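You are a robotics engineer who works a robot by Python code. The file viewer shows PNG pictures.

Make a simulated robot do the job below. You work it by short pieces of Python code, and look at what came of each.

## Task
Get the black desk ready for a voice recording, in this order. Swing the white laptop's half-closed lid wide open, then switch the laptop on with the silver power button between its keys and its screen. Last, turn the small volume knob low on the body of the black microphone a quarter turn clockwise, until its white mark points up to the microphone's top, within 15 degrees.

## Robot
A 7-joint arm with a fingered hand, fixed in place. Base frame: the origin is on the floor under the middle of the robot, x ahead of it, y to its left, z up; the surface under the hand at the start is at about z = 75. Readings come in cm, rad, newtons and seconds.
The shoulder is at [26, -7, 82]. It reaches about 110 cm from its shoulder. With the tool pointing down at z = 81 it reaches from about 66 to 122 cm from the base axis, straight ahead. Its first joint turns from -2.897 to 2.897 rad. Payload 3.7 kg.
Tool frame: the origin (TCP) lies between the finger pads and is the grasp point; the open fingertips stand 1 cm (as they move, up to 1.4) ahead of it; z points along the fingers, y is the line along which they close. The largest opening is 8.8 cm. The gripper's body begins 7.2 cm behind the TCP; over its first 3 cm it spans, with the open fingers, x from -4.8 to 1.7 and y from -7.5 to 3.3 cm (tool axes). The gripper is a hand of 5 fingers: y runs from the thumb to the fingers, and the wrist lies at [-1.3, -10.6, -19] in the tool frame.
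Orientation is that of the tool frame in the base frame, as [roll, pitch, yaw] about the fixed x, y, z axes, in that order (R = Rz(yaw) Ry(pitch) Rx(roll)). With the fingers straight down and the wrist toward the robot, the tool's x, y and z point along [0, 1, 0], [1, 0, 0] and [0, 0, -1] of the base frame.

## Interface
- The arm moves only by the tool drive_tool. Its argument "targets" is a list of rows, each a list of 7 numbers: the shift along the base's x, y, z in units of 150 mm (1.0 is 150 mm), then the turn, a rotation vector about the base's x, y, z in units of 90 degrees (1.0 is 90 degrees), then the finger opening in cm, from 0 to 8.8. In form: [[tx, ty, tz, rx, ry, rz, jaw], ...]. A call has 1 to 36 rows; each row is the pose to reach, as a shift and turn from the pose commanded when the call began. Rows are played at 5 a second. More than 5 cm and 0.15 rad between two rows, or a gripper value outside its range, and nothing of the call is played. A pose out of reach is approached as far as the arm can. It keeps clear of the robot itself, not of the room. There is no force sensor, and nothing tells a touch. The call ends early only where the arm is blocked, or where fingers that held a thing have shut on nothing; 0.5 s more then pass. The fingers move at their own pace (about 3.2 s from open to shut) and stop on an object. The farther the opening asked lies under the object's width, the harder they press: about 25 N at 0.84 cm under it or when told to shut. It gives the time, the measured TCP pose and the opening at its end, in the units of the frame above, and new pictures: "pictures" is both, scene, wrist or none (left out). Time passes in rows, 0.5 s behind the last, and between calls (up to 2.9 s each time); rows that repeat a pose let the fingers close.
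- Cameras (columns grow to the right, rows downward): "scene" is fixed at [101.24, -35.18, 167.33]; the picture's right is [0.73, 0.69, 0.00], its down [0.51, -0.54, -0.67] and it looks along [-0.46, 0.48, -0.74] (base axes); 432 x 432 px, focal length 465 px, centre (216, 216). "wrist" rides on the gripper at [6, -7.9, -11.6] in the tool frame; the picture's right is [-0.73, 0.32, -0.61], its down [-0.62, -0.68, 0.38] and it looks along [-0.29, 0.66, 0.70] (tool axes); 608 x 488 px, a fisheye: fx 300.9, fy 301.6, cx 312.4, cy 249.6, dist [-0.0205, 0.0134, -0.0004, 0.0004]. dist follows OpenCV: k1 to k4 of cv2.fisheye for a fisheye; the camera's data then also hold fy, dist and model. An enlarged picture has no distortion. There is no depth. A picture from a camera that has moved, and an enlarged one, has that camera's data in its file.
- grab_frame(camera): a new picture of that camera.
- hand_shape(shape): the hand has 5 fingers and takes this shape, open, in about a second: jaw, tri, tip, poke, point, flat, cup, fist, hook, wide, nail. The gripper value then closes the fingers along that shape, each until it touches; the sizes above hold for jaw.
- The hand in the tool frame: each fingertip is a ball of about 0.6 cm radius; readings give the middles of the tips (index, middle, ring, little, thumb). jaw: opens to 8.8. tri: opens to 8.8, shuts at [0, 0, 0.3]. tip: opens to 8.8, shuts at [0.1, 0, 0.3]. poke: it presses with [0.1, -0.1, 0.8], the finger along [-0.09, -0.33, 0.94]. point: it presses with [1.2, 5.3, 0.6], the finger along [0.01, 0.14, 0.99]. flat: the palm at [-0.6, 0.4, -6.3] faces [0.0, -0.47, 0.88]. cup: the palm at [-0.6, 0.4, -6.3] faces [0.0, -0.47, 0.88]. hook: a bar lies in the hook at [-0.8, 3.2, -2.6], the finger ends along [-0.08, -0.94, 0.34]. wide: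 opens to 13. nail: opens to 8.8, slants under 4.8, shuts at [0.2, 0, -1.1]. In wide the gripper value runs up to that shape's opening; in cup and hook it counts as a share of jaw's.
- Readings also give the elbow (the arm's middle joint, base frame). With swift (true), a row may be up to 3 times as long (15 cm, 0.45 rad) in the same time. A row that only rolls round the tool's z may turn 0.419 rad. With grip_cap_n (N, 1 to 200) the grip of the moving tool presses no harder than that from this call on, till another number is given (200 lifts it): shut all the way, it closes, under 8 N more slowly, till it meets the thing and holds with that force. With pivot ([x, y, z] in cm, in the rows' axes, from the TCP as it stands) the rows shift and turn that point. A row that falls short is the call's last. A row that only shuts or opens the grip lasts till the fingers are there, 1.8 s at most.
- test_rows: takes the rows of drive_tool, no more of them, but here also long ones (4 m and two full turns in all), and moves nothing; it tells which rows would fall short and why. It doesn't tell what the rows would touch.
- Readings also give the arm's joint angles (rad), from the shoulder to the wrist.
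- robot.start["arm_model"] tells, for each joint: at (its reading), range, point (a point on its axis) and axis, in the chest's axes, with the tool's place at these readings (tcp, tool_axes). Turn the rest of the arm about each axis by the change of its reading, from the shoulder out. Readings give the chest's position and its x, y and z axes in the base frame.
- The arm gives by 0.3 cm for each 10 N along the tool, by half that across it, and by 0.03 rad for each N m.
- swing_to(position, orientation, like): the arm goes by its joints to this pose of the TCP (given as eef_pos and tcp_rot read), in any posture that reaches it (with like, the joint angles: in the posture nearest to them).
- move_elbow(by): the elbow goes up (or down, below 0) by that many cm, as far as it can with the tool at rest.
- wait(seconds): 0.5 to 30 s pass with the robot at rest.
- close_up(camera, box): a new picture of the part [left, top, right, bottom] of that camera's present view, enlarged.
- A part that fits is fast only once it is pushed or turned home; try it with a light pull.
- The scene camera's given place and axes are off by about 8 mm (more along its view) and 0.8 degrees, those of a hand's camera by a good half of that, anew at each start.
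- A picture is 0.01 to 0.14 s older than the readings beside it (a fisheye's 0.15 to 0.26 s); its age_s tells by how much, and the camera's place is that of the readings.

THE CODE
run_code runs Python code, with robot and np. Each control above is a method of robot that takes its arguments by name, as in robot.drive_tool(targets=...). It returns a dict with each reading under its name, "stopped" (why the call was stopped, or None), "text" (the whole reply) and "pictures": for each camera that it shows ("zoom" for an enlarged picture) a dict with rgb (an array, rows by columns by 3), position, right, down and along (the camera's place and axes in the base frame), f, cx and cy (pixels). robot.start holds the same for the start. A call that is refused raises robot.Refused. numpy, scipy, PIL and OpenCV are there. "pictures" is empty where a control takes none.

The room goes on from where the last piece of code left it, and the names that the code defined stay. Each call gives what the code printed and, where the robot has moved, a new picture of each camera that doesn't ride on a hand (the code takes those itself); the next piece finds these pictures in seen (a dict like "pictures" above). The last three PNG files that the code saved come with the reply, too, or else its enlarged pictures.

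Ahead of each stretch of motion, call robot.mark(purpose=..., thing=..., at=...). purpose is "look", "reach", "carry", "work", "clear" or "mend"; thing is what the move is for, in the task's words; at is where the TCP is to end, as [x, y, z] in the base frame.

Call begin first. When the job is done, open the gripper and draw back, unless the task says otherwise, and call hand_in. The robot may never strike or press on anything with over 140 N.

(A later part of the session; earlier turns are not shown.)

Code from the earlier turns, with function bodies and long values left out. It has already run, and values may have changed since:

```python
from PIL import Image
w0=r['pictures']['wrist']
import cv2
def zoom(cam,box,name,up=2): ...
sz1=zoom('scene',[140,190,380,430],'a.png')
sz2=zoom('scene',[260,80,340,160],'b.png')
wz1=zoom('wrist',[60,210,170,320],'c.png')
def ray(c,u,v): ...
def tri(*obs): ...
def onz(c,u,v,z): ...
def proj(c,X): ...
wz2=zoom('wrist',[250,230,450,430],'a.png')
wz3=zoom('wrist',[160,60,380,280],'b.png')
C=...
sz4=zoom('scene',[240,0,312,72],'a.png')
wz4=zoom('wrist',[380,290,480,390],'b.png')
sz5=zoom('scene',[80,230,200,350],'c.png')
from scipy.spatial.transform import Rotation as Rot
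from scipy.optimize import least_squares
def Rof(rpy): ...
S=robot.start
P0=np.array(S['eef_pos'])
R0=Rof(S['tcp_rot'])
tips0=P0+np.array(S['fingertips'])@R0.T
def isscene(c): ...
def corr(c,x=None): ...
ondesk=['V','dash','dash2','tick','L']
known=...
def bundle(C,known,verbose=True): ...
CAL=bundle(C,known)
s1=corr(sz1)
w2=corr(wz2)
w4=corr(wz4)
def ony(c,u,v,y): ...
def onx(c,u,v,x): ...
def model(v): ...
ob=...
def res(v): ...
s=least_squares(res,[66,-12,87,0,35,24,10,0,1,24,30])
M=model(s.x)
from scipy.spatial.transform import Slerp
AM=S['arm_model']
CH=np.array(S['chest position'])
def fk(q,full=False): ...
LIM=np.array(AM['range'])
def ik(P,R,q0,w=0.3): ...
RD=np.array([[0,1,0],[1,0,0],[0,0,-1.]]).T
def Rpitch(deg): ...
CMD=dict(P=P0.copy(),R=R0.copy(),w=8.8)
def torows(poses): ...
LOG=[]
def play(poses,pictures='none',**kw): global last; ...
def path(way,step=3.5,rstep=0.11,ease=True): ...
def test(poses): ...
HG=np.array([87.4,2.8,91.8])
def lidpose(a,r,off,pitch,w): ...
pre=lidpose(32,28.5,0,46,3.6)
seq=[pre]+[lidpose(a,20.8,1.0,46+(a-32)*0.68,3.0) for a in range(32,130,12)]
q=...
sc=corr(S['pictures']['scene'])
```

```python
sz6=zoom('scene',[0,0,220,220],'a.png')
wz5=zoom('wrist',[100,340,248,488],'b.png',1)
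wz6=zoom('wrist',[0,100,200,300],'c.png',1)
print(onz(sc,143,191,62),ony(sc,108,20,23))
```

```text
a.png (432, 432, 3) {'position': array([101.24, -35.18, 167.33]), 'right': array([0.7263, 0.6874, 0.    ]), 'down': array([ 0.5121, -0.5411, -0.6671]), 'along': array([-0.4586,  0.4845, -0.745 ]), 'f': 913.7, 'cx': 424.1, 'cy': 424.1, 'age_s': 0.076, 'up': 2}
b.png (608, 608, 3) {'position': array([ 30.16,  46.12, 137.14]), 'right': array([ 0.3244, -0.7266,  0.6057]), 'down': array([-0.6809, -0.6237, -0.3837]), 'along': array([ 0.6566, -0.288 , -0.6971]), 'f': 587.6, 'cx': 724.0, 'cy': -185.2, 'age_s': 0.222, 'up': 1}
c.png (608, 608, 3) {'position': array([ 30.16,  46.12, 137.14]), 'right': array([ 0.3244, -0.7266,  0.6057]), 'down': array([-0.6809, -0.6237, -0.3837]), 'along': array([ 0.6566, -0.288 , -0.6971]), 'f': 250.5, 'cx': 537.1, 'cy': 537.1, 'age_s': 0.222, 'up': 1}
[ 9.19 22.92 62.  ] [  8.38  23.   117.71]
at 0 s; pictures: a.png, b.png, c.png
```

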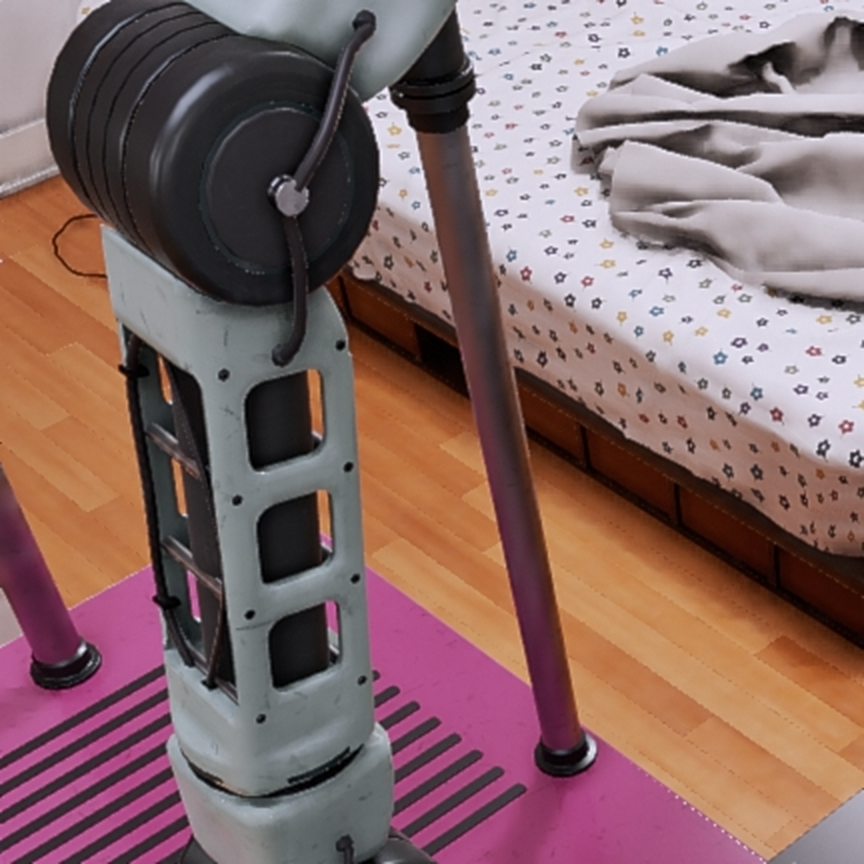

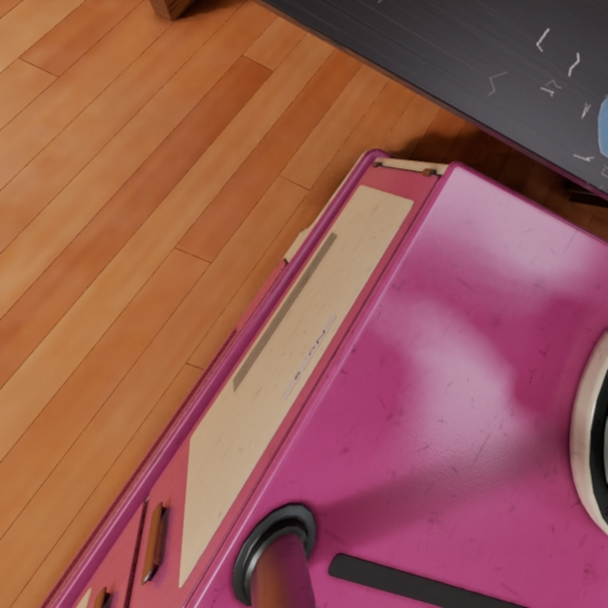

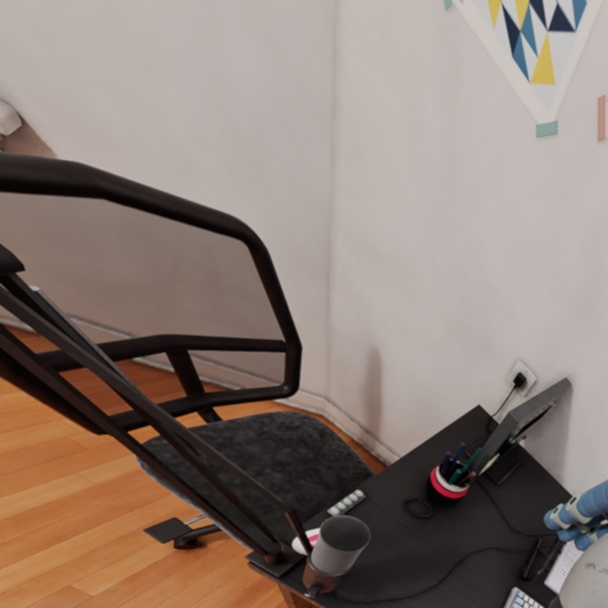

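```python
C['post']=[(sz6,566,753),(wz5,275,555)]
print(tri((corr(sz6),566,753),(corr(wz5),275,555)))
pre=lidpose(33,28.0,0,48,3.8)
robot.mark(purpose='reach',thing="white laptop's lid",at=[float(a) for a in pre[0]])
r=play(path([pre]))
w1=robot.grab_frame(camera='wrist')['pictures']['wrist']
def save(c,name,up=2,pts=None):
    im=np.array(Image.fromarray(c['rgb']).resize((c['rgb'].shape[1]*up,c['rgb'].shape[0]*up),Image.LANCZOS));c['up']=up
    if pts is not None:
        for u,v in proj(corr(c),pts): cv2.circle(im,(int(round(u)),int(round(v))),4,(0,255,0),1)
    Image.fromarray(im).save(name)
def tipsof(r): return np.array(r['eef_pos'])+np.array(r['fingertips'])@Rof(r['tcp_rot']).T
r1=r
save(w1,'a.png',2,np.r_[list(M.values()),tipsof(r)])
sz7=zoom('scene',[170,170,290,290],'b.png');save(sz7,'b.png',2,tipsof(r))
```

```text
(array([ 9.95, 22.73, 62.39]), [0.03, 0.03])
t: 4.0
eef_pos: [63.78, 2.75, 106.84]
tcp_rot: [2.408, 0.0, 1.569]
width: 3.74
shape: jaw
fingertips: [[0.46, 2.48, 0.22], [-0.87, 2.44, 0.34], [-2.23, 2.63, -0.04], [-3.52, 2.67, -0.98], [-0.02, -2.53, 0.2]]
joint angles: [-1.33, -0.684, -0.452, 2.468, -1.791, 1.019, 1.752]
elbow: [21.27, -33.23, 120.7]
joints allow a turn about the tool's z of: [1.92, -4.363]
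chest position: [26.09, -0.09, 81.92]
chest axes: [[1.0, 0.0, -0.0008], [0.0, 1.0, 0.0007], [0.0008, -0.0007, 1.0]]
stopped None err [-0.14 -0.05 -0.21] [-0.   -0.03 -0.1 ]
b.png (432, 432, 3) {'position': array([101.24, -35.18, 167.33]), 'right': array([0.7263, 0.6874, 0.    ]), 'down': array([ 0.5121, -0.5411, -0.6671]), 'along': array([-0.4586,  0.4845, -0.745 ]), 'f': 1675.2, 'cx': 165.6, 'cy': 165.6, 'age_s': 0.084, 'up': 2}
at 4 s; pictures: scene, a.png, b.png
```

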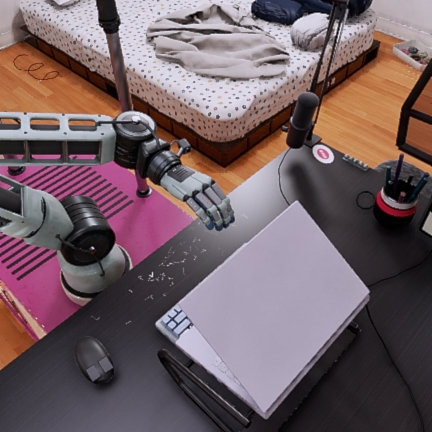

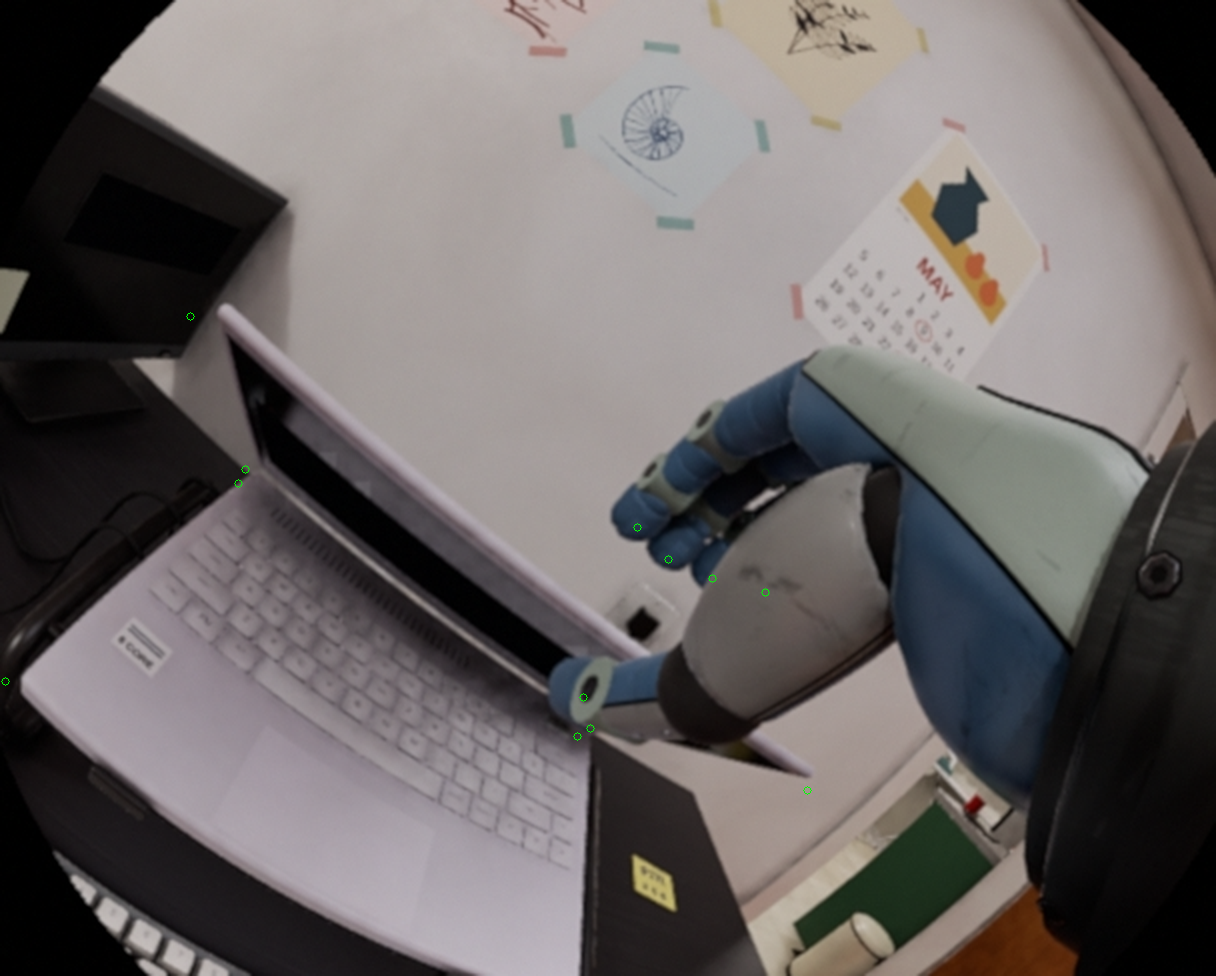

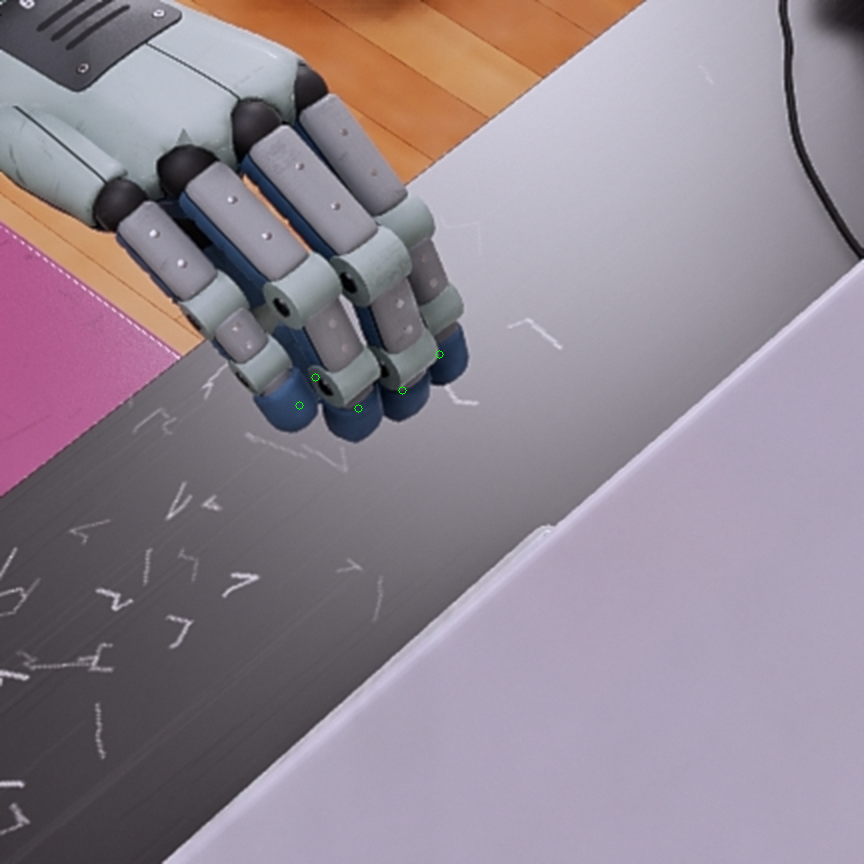

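```python
t1=tipsof(r1)
known+= [(sz7,(440,357),t1[0],.15),(sz7,(403,393),t1[1],.15),(sz7,(355,413),t1[2],.15),(sz7,(291,404),t1[3],.15),
 (w1,(637,515),t1[0],.2),(w1,(671,546),t1[1],.2),(w1,(578,690),t1[4],.2)]
C['lidTL']=[(sz1,565,38),(w1,222,306)]
C['lidTR']=[(sz1,135,410),(w1,812,774)]
C['lapFL']=[(wz2,404,374),(w1,22,685)]
CAL=bundle(C,known)
s1=corr(sz1);w2=corr(wz2);cw1=corr(w1)
ob=[('FR',s1,128,549),('FR',w2,840,714),('FL',w2,403,373),('BR',s1,455,826),('BL',s1,829,383),('HR',s1,447,803),('HL',s1,828,365),('TR',s1,134,410),('TL',s1,565,36),('TL',cw1,221,302),('TR',cw1,814,773),('FL',cw1,20,682)]
s=least_squares(res,[66,-12,87,0,35,24,10,0,1,24,30]);print(s.x.round(2),s.cost)
M=model(s.x)
for k in M: print(k,M[k].round(2))
wz7=zoom('wrist',[90,130,320,360],'a.png');save(wz7,'a.png',2,list(M.values()))
```

```text
[ 3.000e-02 -1.500e-01  5.000e-02  1.000e-02 -1.350e+00  2.300e-01
 -2.100e-01  5.400e-01  2.400e-01  3.700e-01 -1.000e-02  0.000e+00
  7.511e+01] 12.210046374989393
mictop (array([44.72, 55.87, 96.38]), [0.07, 0.07])
bc1 (array([44.52, 66.75, 76.73]), [0.32, 0.32])
bc2 (array([44.47, 62.07, 76.13]), [0.02, 0.02])
pill1 (array([54.72, 65.28, 76.55]), [0.01, 0.01])
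pill5 (array([61.11, 65.29, 76.52]), [0.0, 0.0])
tie (array([68.07, 54.62, 75.54]), [0.08, 0.08])
kbc (array([55.66, -9.59, 76.52]), [0.0, 0.0])
lapFR (array([ 66.49, -12.43,  87.17]), [0.02, 0.02])
purple (array([72.61, 56.  , 93.55]), [0.06, 0.06])
V (array([42.12, -3.88, 75.09]), [0.02, 0.02])
dash (array([ 50.03, -13.09,  75.11]), [0.01, 0.01])
dash2 (array([44.06, -7.57, 75.08]), [0.01, 0.01])
tick (array([48.29, -6.85, 75.13]), [0.02, 0.02])
L (array([41.26,  7.99, 75.14]), [0.01, 0.01])
post (array([10.13, 22.65, 62.57]), [0.03, 0.03])
lidTL (array([ 69.23,  17.62, 104.46]), [0.01, 0.01])
lidTR (array([ 69.32, -12.71, 104.39]), [0.02, 0.02])
lapFL (array([66.72, 17.64, 86.24]), [0.05, 0.05])
[ 66.45 -12.7   86.84   0.19  30.46  22.29  12.22  -0.22   1.49  21.72
  32.09] 15.601790901194525
FR [ 66.45 -12.7   86.84]
FL [66.35 17.76 86.84]
BR [ 88.24 -12.63  91.56]
BL [88.13 17.84 91.56]
HR [ 87.71 -12.63  92.96]
HL [87.6  17.83 92.96]
TR [ 69.3  -12.69 104.5 ]
TL [ 69.2   17.77 104.5 ]
a.png (608, 608, 3) {'position': array([ 50.11,   8.77, 110.35]), 'right': array([-0.1671, -0.7256,  0.6674]), 'down': array([-0.2502, -0.6236, -0.7406]), 'along': array([ 0.9537, -0.2907, -0.0773]), 'f': 595.8, 'cx': 591.9, 'cy': 317.7, 'age_s': 0.231, 'up': 2}
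at 4 s; pictures: a.png
```

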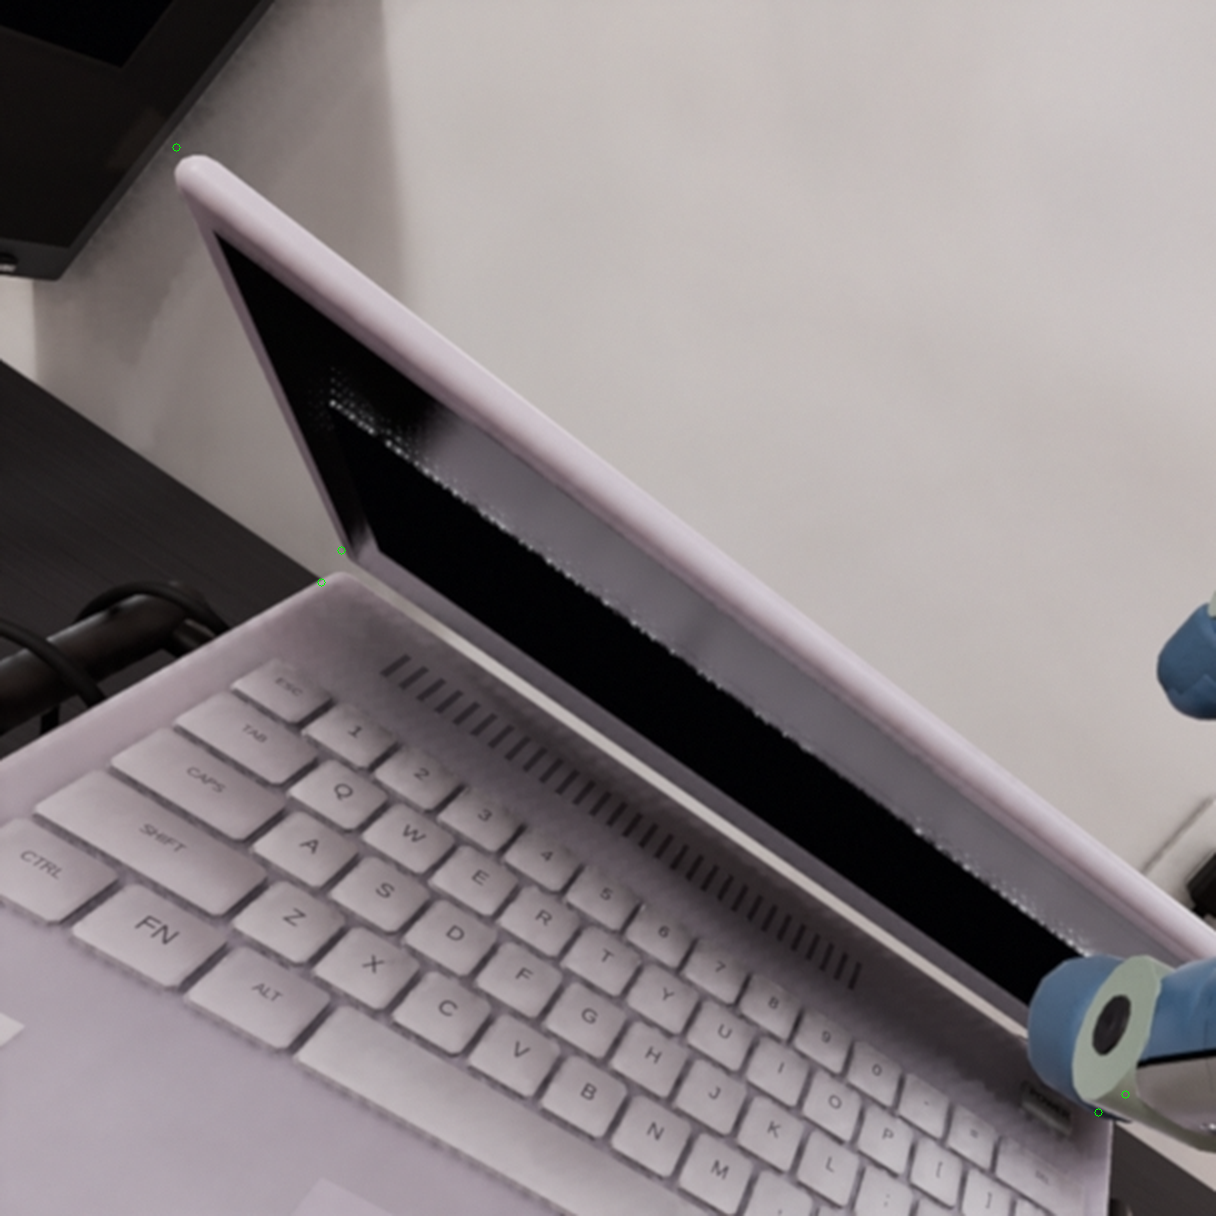

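```python
HG=np.array([87.35,2.6,92.42])
def thumbpose(a,r,off,w,pitch=None):
    if pitch is None: pitch=44+(a-32)*0.70
    e=np.array([-np.cos(np.radians(a)),0,np.sin(np.radians(a))]);n=np.array([np.sin(np.radians(a)),0,np.cos(np.radians(a))])
    R=Rpitch(pitch)
    return (HG+r*e+off*n-R@np.array([0,-(w/2+0.63),0.22])+[0.1,0,0.15],R,w)
g=thumbpose(32,20.3,-1.25,2.8)
robot.mark(purpose='reach',thing="white laptop's lid",at=[float(a) for a in g[0]])
r=play(path([g],step=1.9))
arc=[thumbpose(a,20.3,-0.65,2.8) for a in (32.5,35,39,44,49,53,55)]
robot.mark(purpose='work',thing="white laptop's lid",at=[float(a) for a in arc[-1][0]])
r=play(arc)
w2b=robot.grab_frame(camera='wrist')['pictures']['wrist'];save(w2b,'a.png',2,np.r_[list(M.values()),tipsof(r)])
sz8=zoom('scene',[140,190,380,430],'b.png');save(sz8,'b.png',2,list(M.values()))
```

```text
t: 6.5
eef_pos: [70.72, 2.66, 104.02]
tcp_rot: [2.339, -0.002, 1.57]
width: 2.95
shape: jaw
fingertips: [[0.55, 2.05, 0.32], [-0.95, 2.02, 0.32], [-2.34, 2.09, 0.01], [-3.58, 2.16, -0.95], [-0.03, -2.03, 0.21]]
joint angles: [-1.407, -0.562, -0.721, 2.47, -2.129, 0.948, 2.012]
elbow: [25.09, -29.2, 123.14]
joints allow a turn about the tool's z of: [1.745, -2.443]
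chest position: [26.1, -0.09, 81.91]
chest axes: [[1.0, 0.0, -0.0008], [0.0, 1.0, 0.0006], [0.0008, -0.0006, 1.0]]
stopped None err [-0.1   0.06  0.14] [ 0.11  0.01 -0.05]
t: 8.3
eef_pos: [76.81, 2.53, 110.2]
tcp_rot: [2.62, -0.002, 1.573]
width: 2.72
shape: jaw
fingertips: [[0.55, 2.05, 0.32], [-0.95, 2.02, 0.32], [-2.34, 2.09, 0.01], [-3.58, 2.16, -0.95], [-0.04, -2.12, 0.32]]
joint angles: [-1.431, -0.463, -0.813, 2.096, -1.51, 0.733, 1.398]
elbow: [26.26, -25.43, 125.43]
joints allow a turn about the tool's z of: [3.491, -3.84]
chest position: [26.1, -0.08, 81.91]
chest axes: [[1.0, -0.0001, -0.0008], [0.0001, 1.0, 0.0005], [0.0008, -0.0005, 1.0]]
stopped None err [-0.11 -0.07  0.17] [0.11 0.02 0.13]
b.png (432, 432, 3) {'position': array([101.24, -35.18, 167.33]), 'right': array([0.7263, 0.6874, 0.    ]), 'down': array([ 0.5121, -0.5411, -0.6671]), 'along': array([-0.4586,  0.4845, -0.745 ]), 'f': 837.6, 'cx': 136.8, 'cy': 46.8, 'age_s': 0.087, 'up': 2}
at 8 s; pictures: scene, a.png, b.png
```

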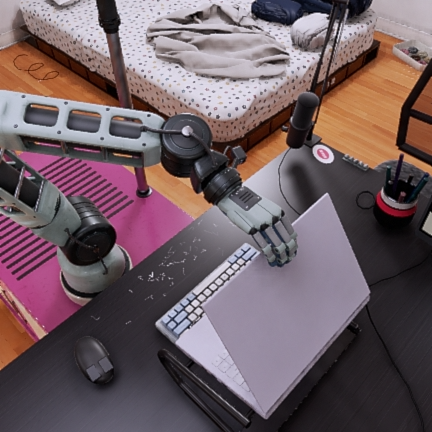

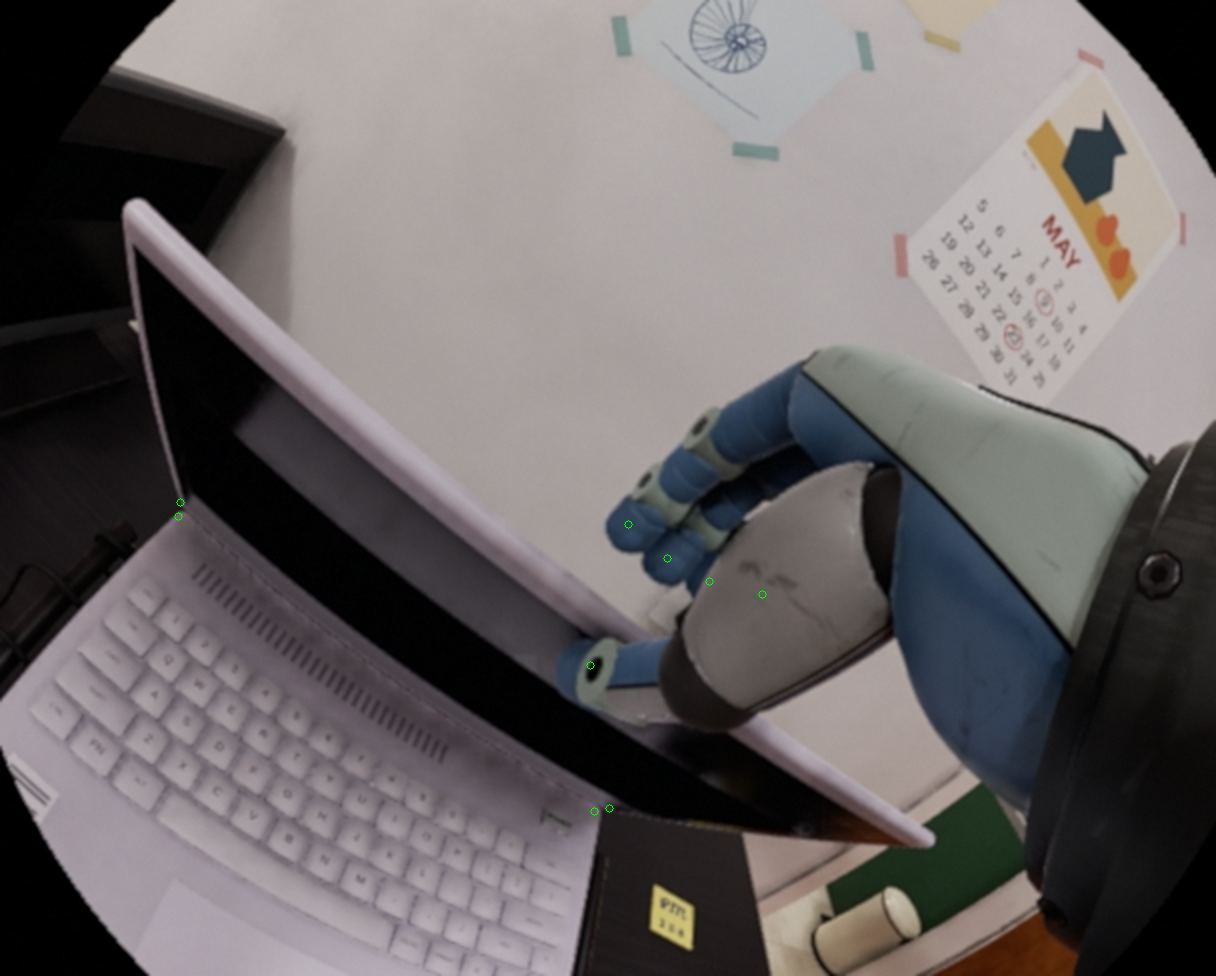

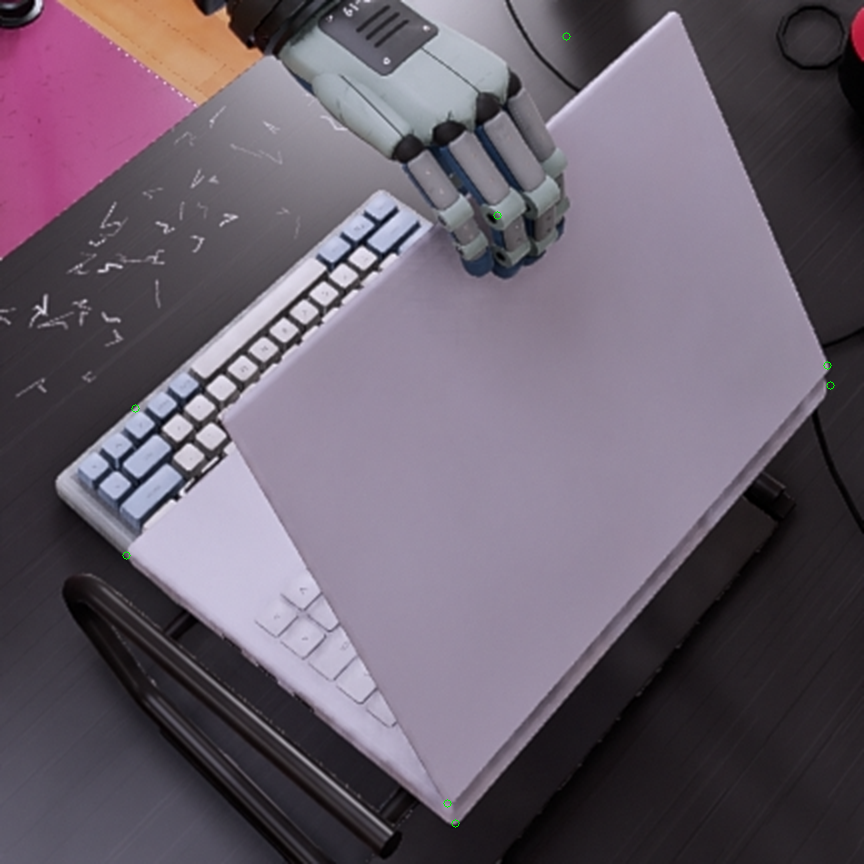

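```python
def T2(*o): return tri(*[(corr(c),u,v) for c,u,v in o])
def pol(X): d=np.array(X)-HG;return round(np.hypot(d[0],d[2]),2),round(np.degrees(np.arctan2(d[2],-d[0])),1)
for o in ([(sz8,230,420),(w2b,935,838)],[(sz8,678,13),(w2b,135,199)]):
    X=T2(*o);print(X,pol(X[0]))
arc=[thumbpose(a,20.3,-0.65,2.8) for a in (57,61,66,71.5,77,82.5,87.5,91,93)]
robot.mark(purpose='work',thing="white laptop's lid",at=[float(a) for a in arc[-1][0]])
r=play(arc)
w3=robot.grab_frame(camera='wrist')['pictures']['wrist'];save(w3,'a.png',2,np.r_[list(M.values()),tipsof(r)])
sz9=zoom('scene',[140,150,420,430],'b.png');save(sz9,'b.png',2,list(M.values()))
```

```text
(array([ 75.15, -12.69, 110.39]), [0.22, 0.22]) (np.float64(21.72), np.float64(55.8))
(array([ 75.1 ,  17.7 , 110.35]), [0.05, 0.05]) (np.float64(21.72), np.float64(55.7))
t: 10.5
eef_pos: [89.92, 2.53, 113.34]
tcp_rot: [3.087, 0.002, 1.571]
width: 2.92
shape: jaw
fingertips: [[0.55, 2.05, 0.32], [-0.95, 2.02, 0.32], [-2.34, 2.09, 0.01], [-3.58, 2.16, -0.95], [0.01, -2.11, 0.2]]
joint angles: [-2.307, -0.478, -1.634, 1.408, -0.902, 1.117, 0.679]
elbow: [43.36, -20.21, 123.34]
joints allow a turn about the tool's z of: [1.396, -2.094]
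chest position: [26.12, -0.07, 81.91]
chest axes: [[1.0, 0.0001, -0.0011], [-0.0001, 1.0, 0.0004], [0.0011, -0.0004, 1.0]]
stopped None err [ 0.04 -0.07  0.13] [-0.11  0.17  0.01]
b.png (432, 432, 3) {'position': array([101.24, -35.18, 167.33]), 'right': array([0.7263, 0.6874, 0.    ]), 'down': array([ 0.5121, -0.5411, -0.6671]), 'along': array([-0.4586,  0.4845, -0.745 ]), 'f': 717.9, 'cx': 117.3, 'cy': 101.8, 'age_s': 0.092, 'up': 2}
at 10 s; pictures: scene, a.png, b.png
```

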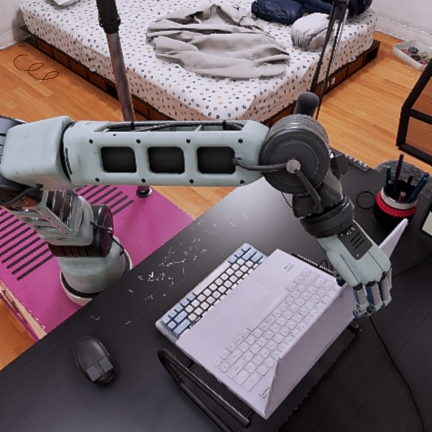

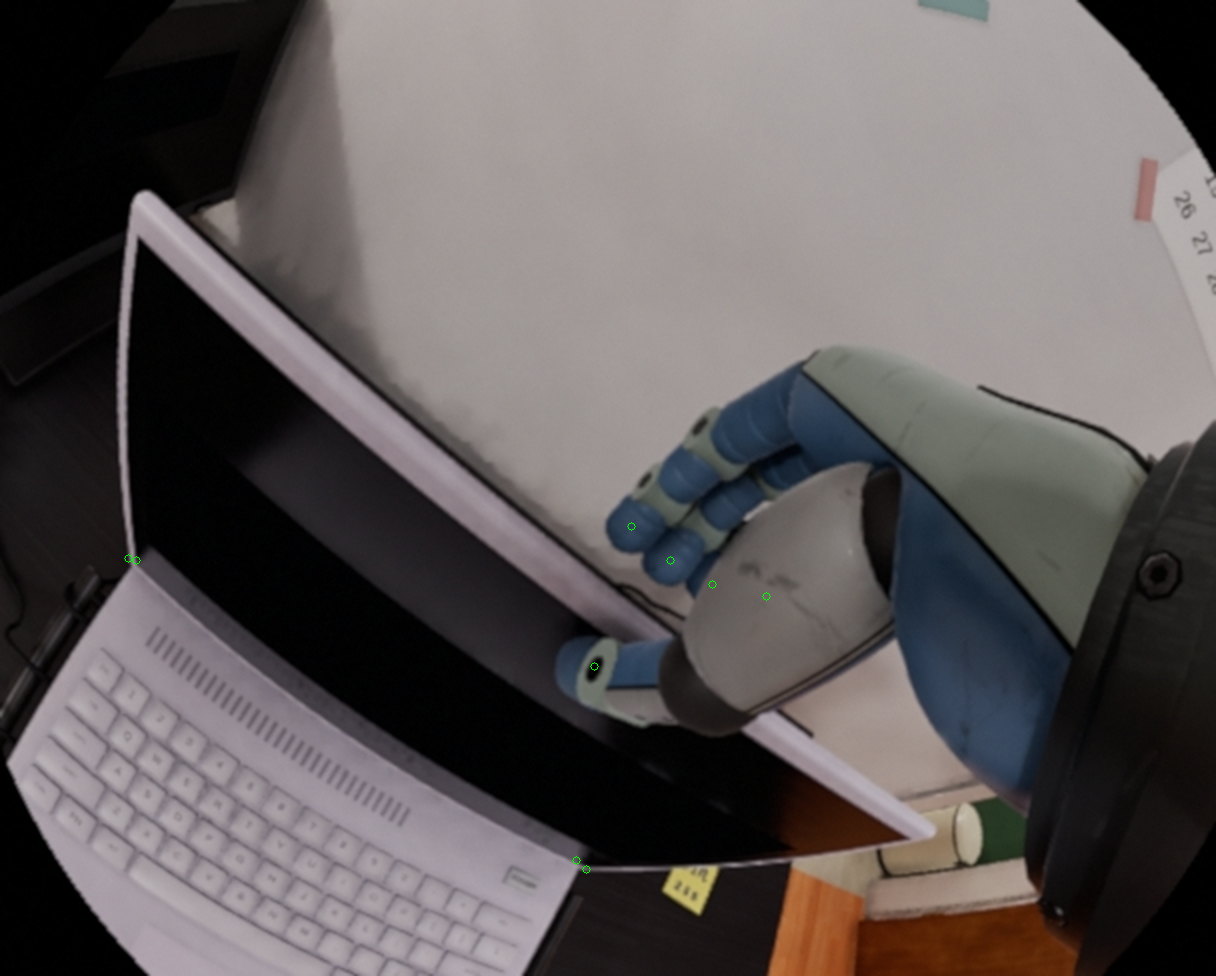

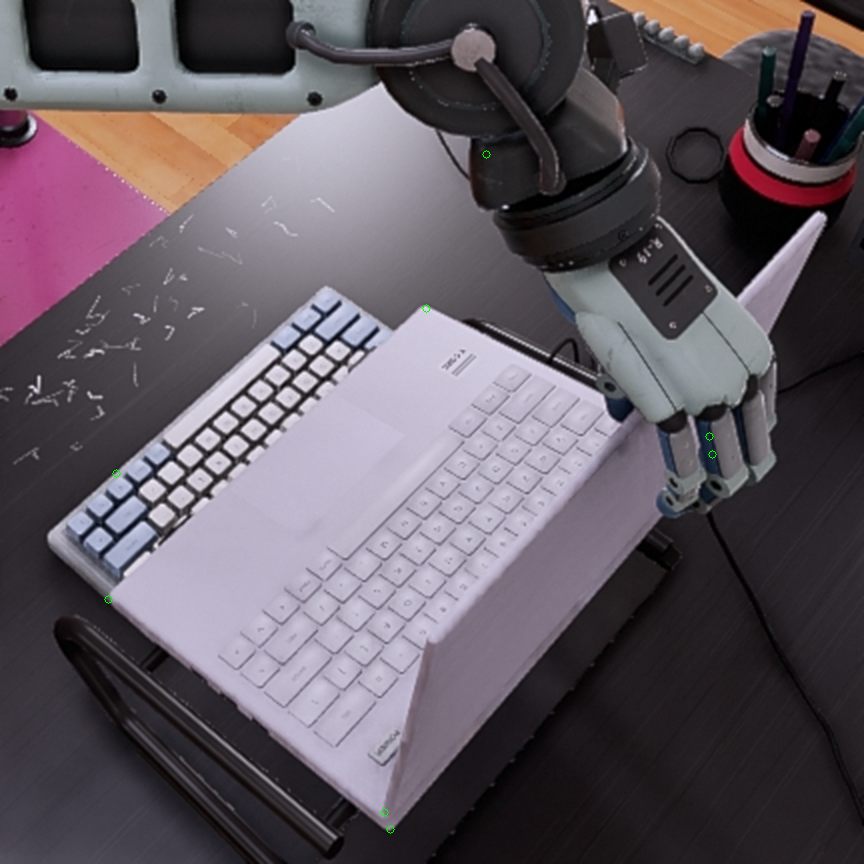

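```python
def rawzoom(cam,box): return robot.close_up(camera=cam,box=box)['pictures']['zoom']
BOX=[168,325,238,395]
ref=rawzoom('scene',BOX)
def baseshift():
    z=rawzoom('scene',BOX)
    a=cv2.cvtColor(ref['rgb'],cv2.COLOR_RGB2GRAY);b=cv2.cvtColor(z['rgb'],cv2.COLOR_RGB2GRAY)
    m=cv2.matchTemplate(b,a[170:290,250:370],cv2.TM_CCOEFF_NORMED);_,v,_,loc=cv2.minMaxLoc(m)
    return np.array(loc)-[250,170],round(v,2)
A=93
for a in (99.3,104.3,109.3):
    arc=[thumbpose(x,20.3,-0.65,2.8) for x in np.linspace(A,a,3)[1:]]
    robot.mark(purpose='work',thing="white laptop's lid",at=[float(x) for x in arc[-1][0]])
    r=play(arc,grip_cap_n=10);A=a
    sh=baseshift();ex=r['eef_pos'][0]-CMD['P'][0];ty=r['fingertips'][4][1]
    print('>>>',a,sh,ex,ty)
    if np.abs(sh[0]).max()>1 or ex<-0.15 or ty<-2.27: break
w4b=robot.grab_frame(camera='wrist')['pictures']['wrist'];save(w4b,'a.png',2,np.r_[list(M.values()),tipsof(r)])
sz10=zoom('scene',[152,152,432,432],'b.png');save(sz10,'b.png',2,list(M.values()))
```

```text
t: 11.4
eef_pos: [92.09, 2.58, 112.83]
tcp_rot: [-3.118, 0.003, 1.572]
width: 2.89
shape: jaw
fingertips: [[0.55, 2.05, 0.32], [-0.95, 2.02, 0.32], [-2.34, 2.09, 0.01], [-3.58, 2.16, -0.95], [-0.02, -1.98, 0.22]]
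joint angles: [-2.442, -0.545, -1.71, 1.286, -0.909, 1.229, 0.635]
elbow: [47.59, -19.72, 121.48]
joints allow a turn about the tool's z of: [1.047, -1.92]
chest position: [26.12, -0.08, 81.91]
chest axes: [[1.0, -0.0001, -0.0011], [0.0001, 1.0, 0.0004], [0.0011, -0.0004, 1.0]]
stopped None err [-0.03 -0.02 -0.06] [-0.17  0.24  0.07]
>>> 99.3 (array([0, 0]), 0.99) -0.03298224316947085 -1.98
t: 12.3
eef_pos: [93.81, 2.5, 112.47]
tcp_rot: [-3.059, 0.0, 1.569]
width: 2.79
shape: jaw
fingertips: [[0.55, 2.05, 0.32], [-0.95, 2.02, 0.32], [-2.34, 2.09, 0.01], [-3.58, 2.16, -0.95], [-0.13, -2.02, 0.15]]
joint angles: [-2.536, -0.597, -1.759, 1.185, -0.915, 1.316, 0.599]
elbow: [50.47, -18.89, 120.26]
joints allow a turn about the tool's z of: [1.047, -1.745]
chest position: [26.13, -0.08, 81.91]
chest axes: [[1.0, -0.0001, -0.0012], [0.0001, 1.0, 0.0004], [0.0012, -0.0004, 1.0]]
stopped None err [-0.07 -0.1   0.01] [ 0.    0.12 -0.1 ]
>>> 104.3 (array([0, 0]), 0.99) -0.06533444732292537 -2.02
t: 13.1
eef_pos: [95.51, 2.49, 111.94]
tcp_rot: [-2.998, 0.002, 1.571]
width: 2.77
shape: jaw
fingertips: [[0.55, 2.05, 0.32], [-0.95, 2.02, 0.32], [-2.34, 2.09, 0.01], [-3.58, 2.16, -0.95], [0.02, -2.09, 0.37]]
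joint angles: [-2.63, -0.651, -1.805, 1.07, -0.927, 1.405, 0.559]
elbow: [53.13, -17.57, 118.78]
joints allow a turn about the tool's z of: [0.698, -1.396]
chest position: [26.13, -0.08, 81.9]
chest axes: [[1.0, -0.0001, -0.0012], [0.0001, 1.0, 0.0004], [0.0012, -0.0004, 1.0]]
stopped None err [-0.08 -0.11  0.06] [-0.11  0.12  0.01]
>>> 109.3 (array([0, 0]), 0.99) -0.0767059112719437 -2.09
b.png (432, 432, 3) {'position': array([101.24, -35.18, 167.33]), 'right': array([0.7263, 0.6874, 0.    ]), 'down': array([ 0.5121, -0.5411, -0.6671]), 'along': array([-0.4586,  0.4845, -0.745 ]), 'f': 717.9, 'cx': 98.7, 'cy': 98.7, 'age_s': 0.081, 'up': 2}
at 13 s; pictures: scene, a.png, b.png
```

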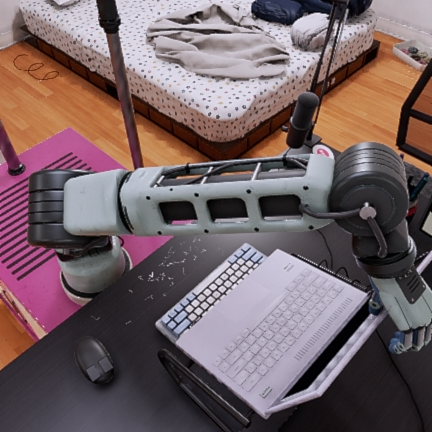

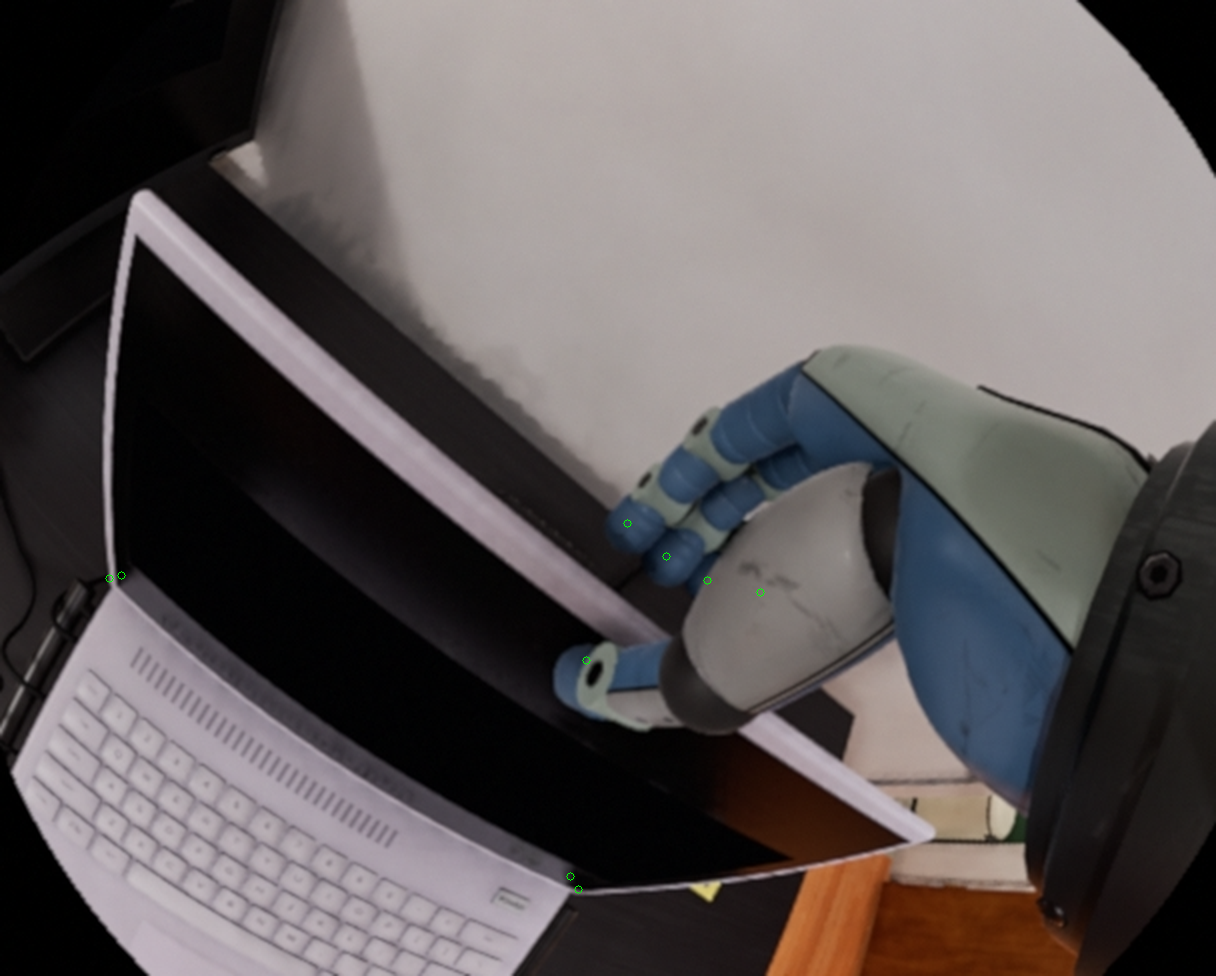

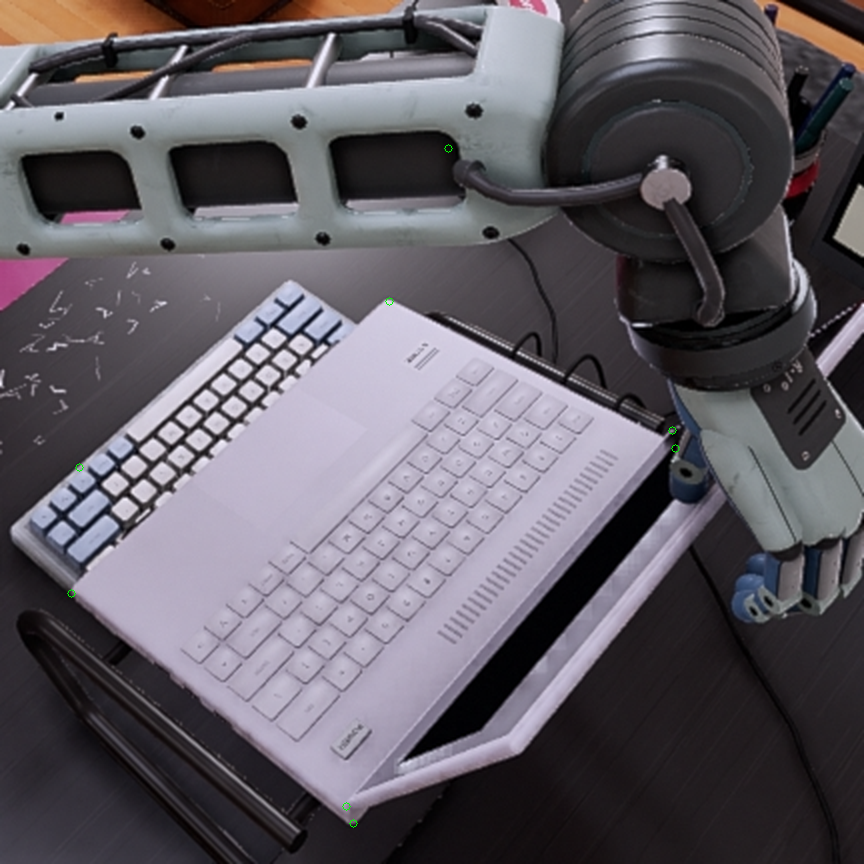

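```python
for c,a,tl,tr in ((w2b,55,(135,199),(935,838)),(w3,93,(146,190),(937,829)),(w4b,109.3,(143,190),(935,832))):
    print(a,pol(ony(corr(c),*tl,17.65)),pol(ony(corr(c),*tr,-12.7)))
print(pol(ony(corr(sz9),437,641,-12.7)),pol(ony(corr(sz10),521,753,-12.7)))
im=np.hstack([cv2.resize(c['rgb'][280:390,250:360],None,fx=4,fy=4,interpolation=cv2.INTER_CUBIC) for c in (w2b,w3,w4b)])
Image.fromarray(im).save('a.png')
sz11=zoom('scene',[236,356,308,428],'b.png')
wz8=zoom('wrist',[206,388,306,488],'c.png')
```

```text
55 (np.float64(21.84), np.float64(55.5)) (np.float64(21.9), np.float64(55.4))
93 (np.float64(21.96), np.float64(93.6)) (np.float64(22.06), np.float64(93.9))
109.3 (np.float64(22.08), np.float64(108.7)) (np.float64(22.16), np.float64(108.4))
(np.float64(22.01), np.float64(94.0)) (np.float64(22.01), np.float64(109.9))
b.png (432, 432, 3) {'position': array([101.24, -35.18, 167.33]), 'right': array([0.7263, 0.6874, 0.    ]), 'down': array([ 0.5121, -0.5411, -0.6671]), 'along': array([-0.4586,  0.4845, -0.745 ]), 'f': 2792.0, 'cx': -120.0, 'cy': -840.0, 'age_s': 0.081, 'up': 2}
c.png (608, 608, 3) {'position': array([ 89.22,   8.44, 124.75]), 'right': array([ 0.4069, -0.7254,  0.5553]), 'down': array([-0.7305, -0.6233, -0.2789]), 'along': array([ 0.5484, -0.2922, -0.7835]), 'f': 1027.8, 'cx': 565.6, 'cy': -510.4, 'age_s': 0.227, 'up': 2}
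at 13 s; pictures: a.png, b.png, c.png
```

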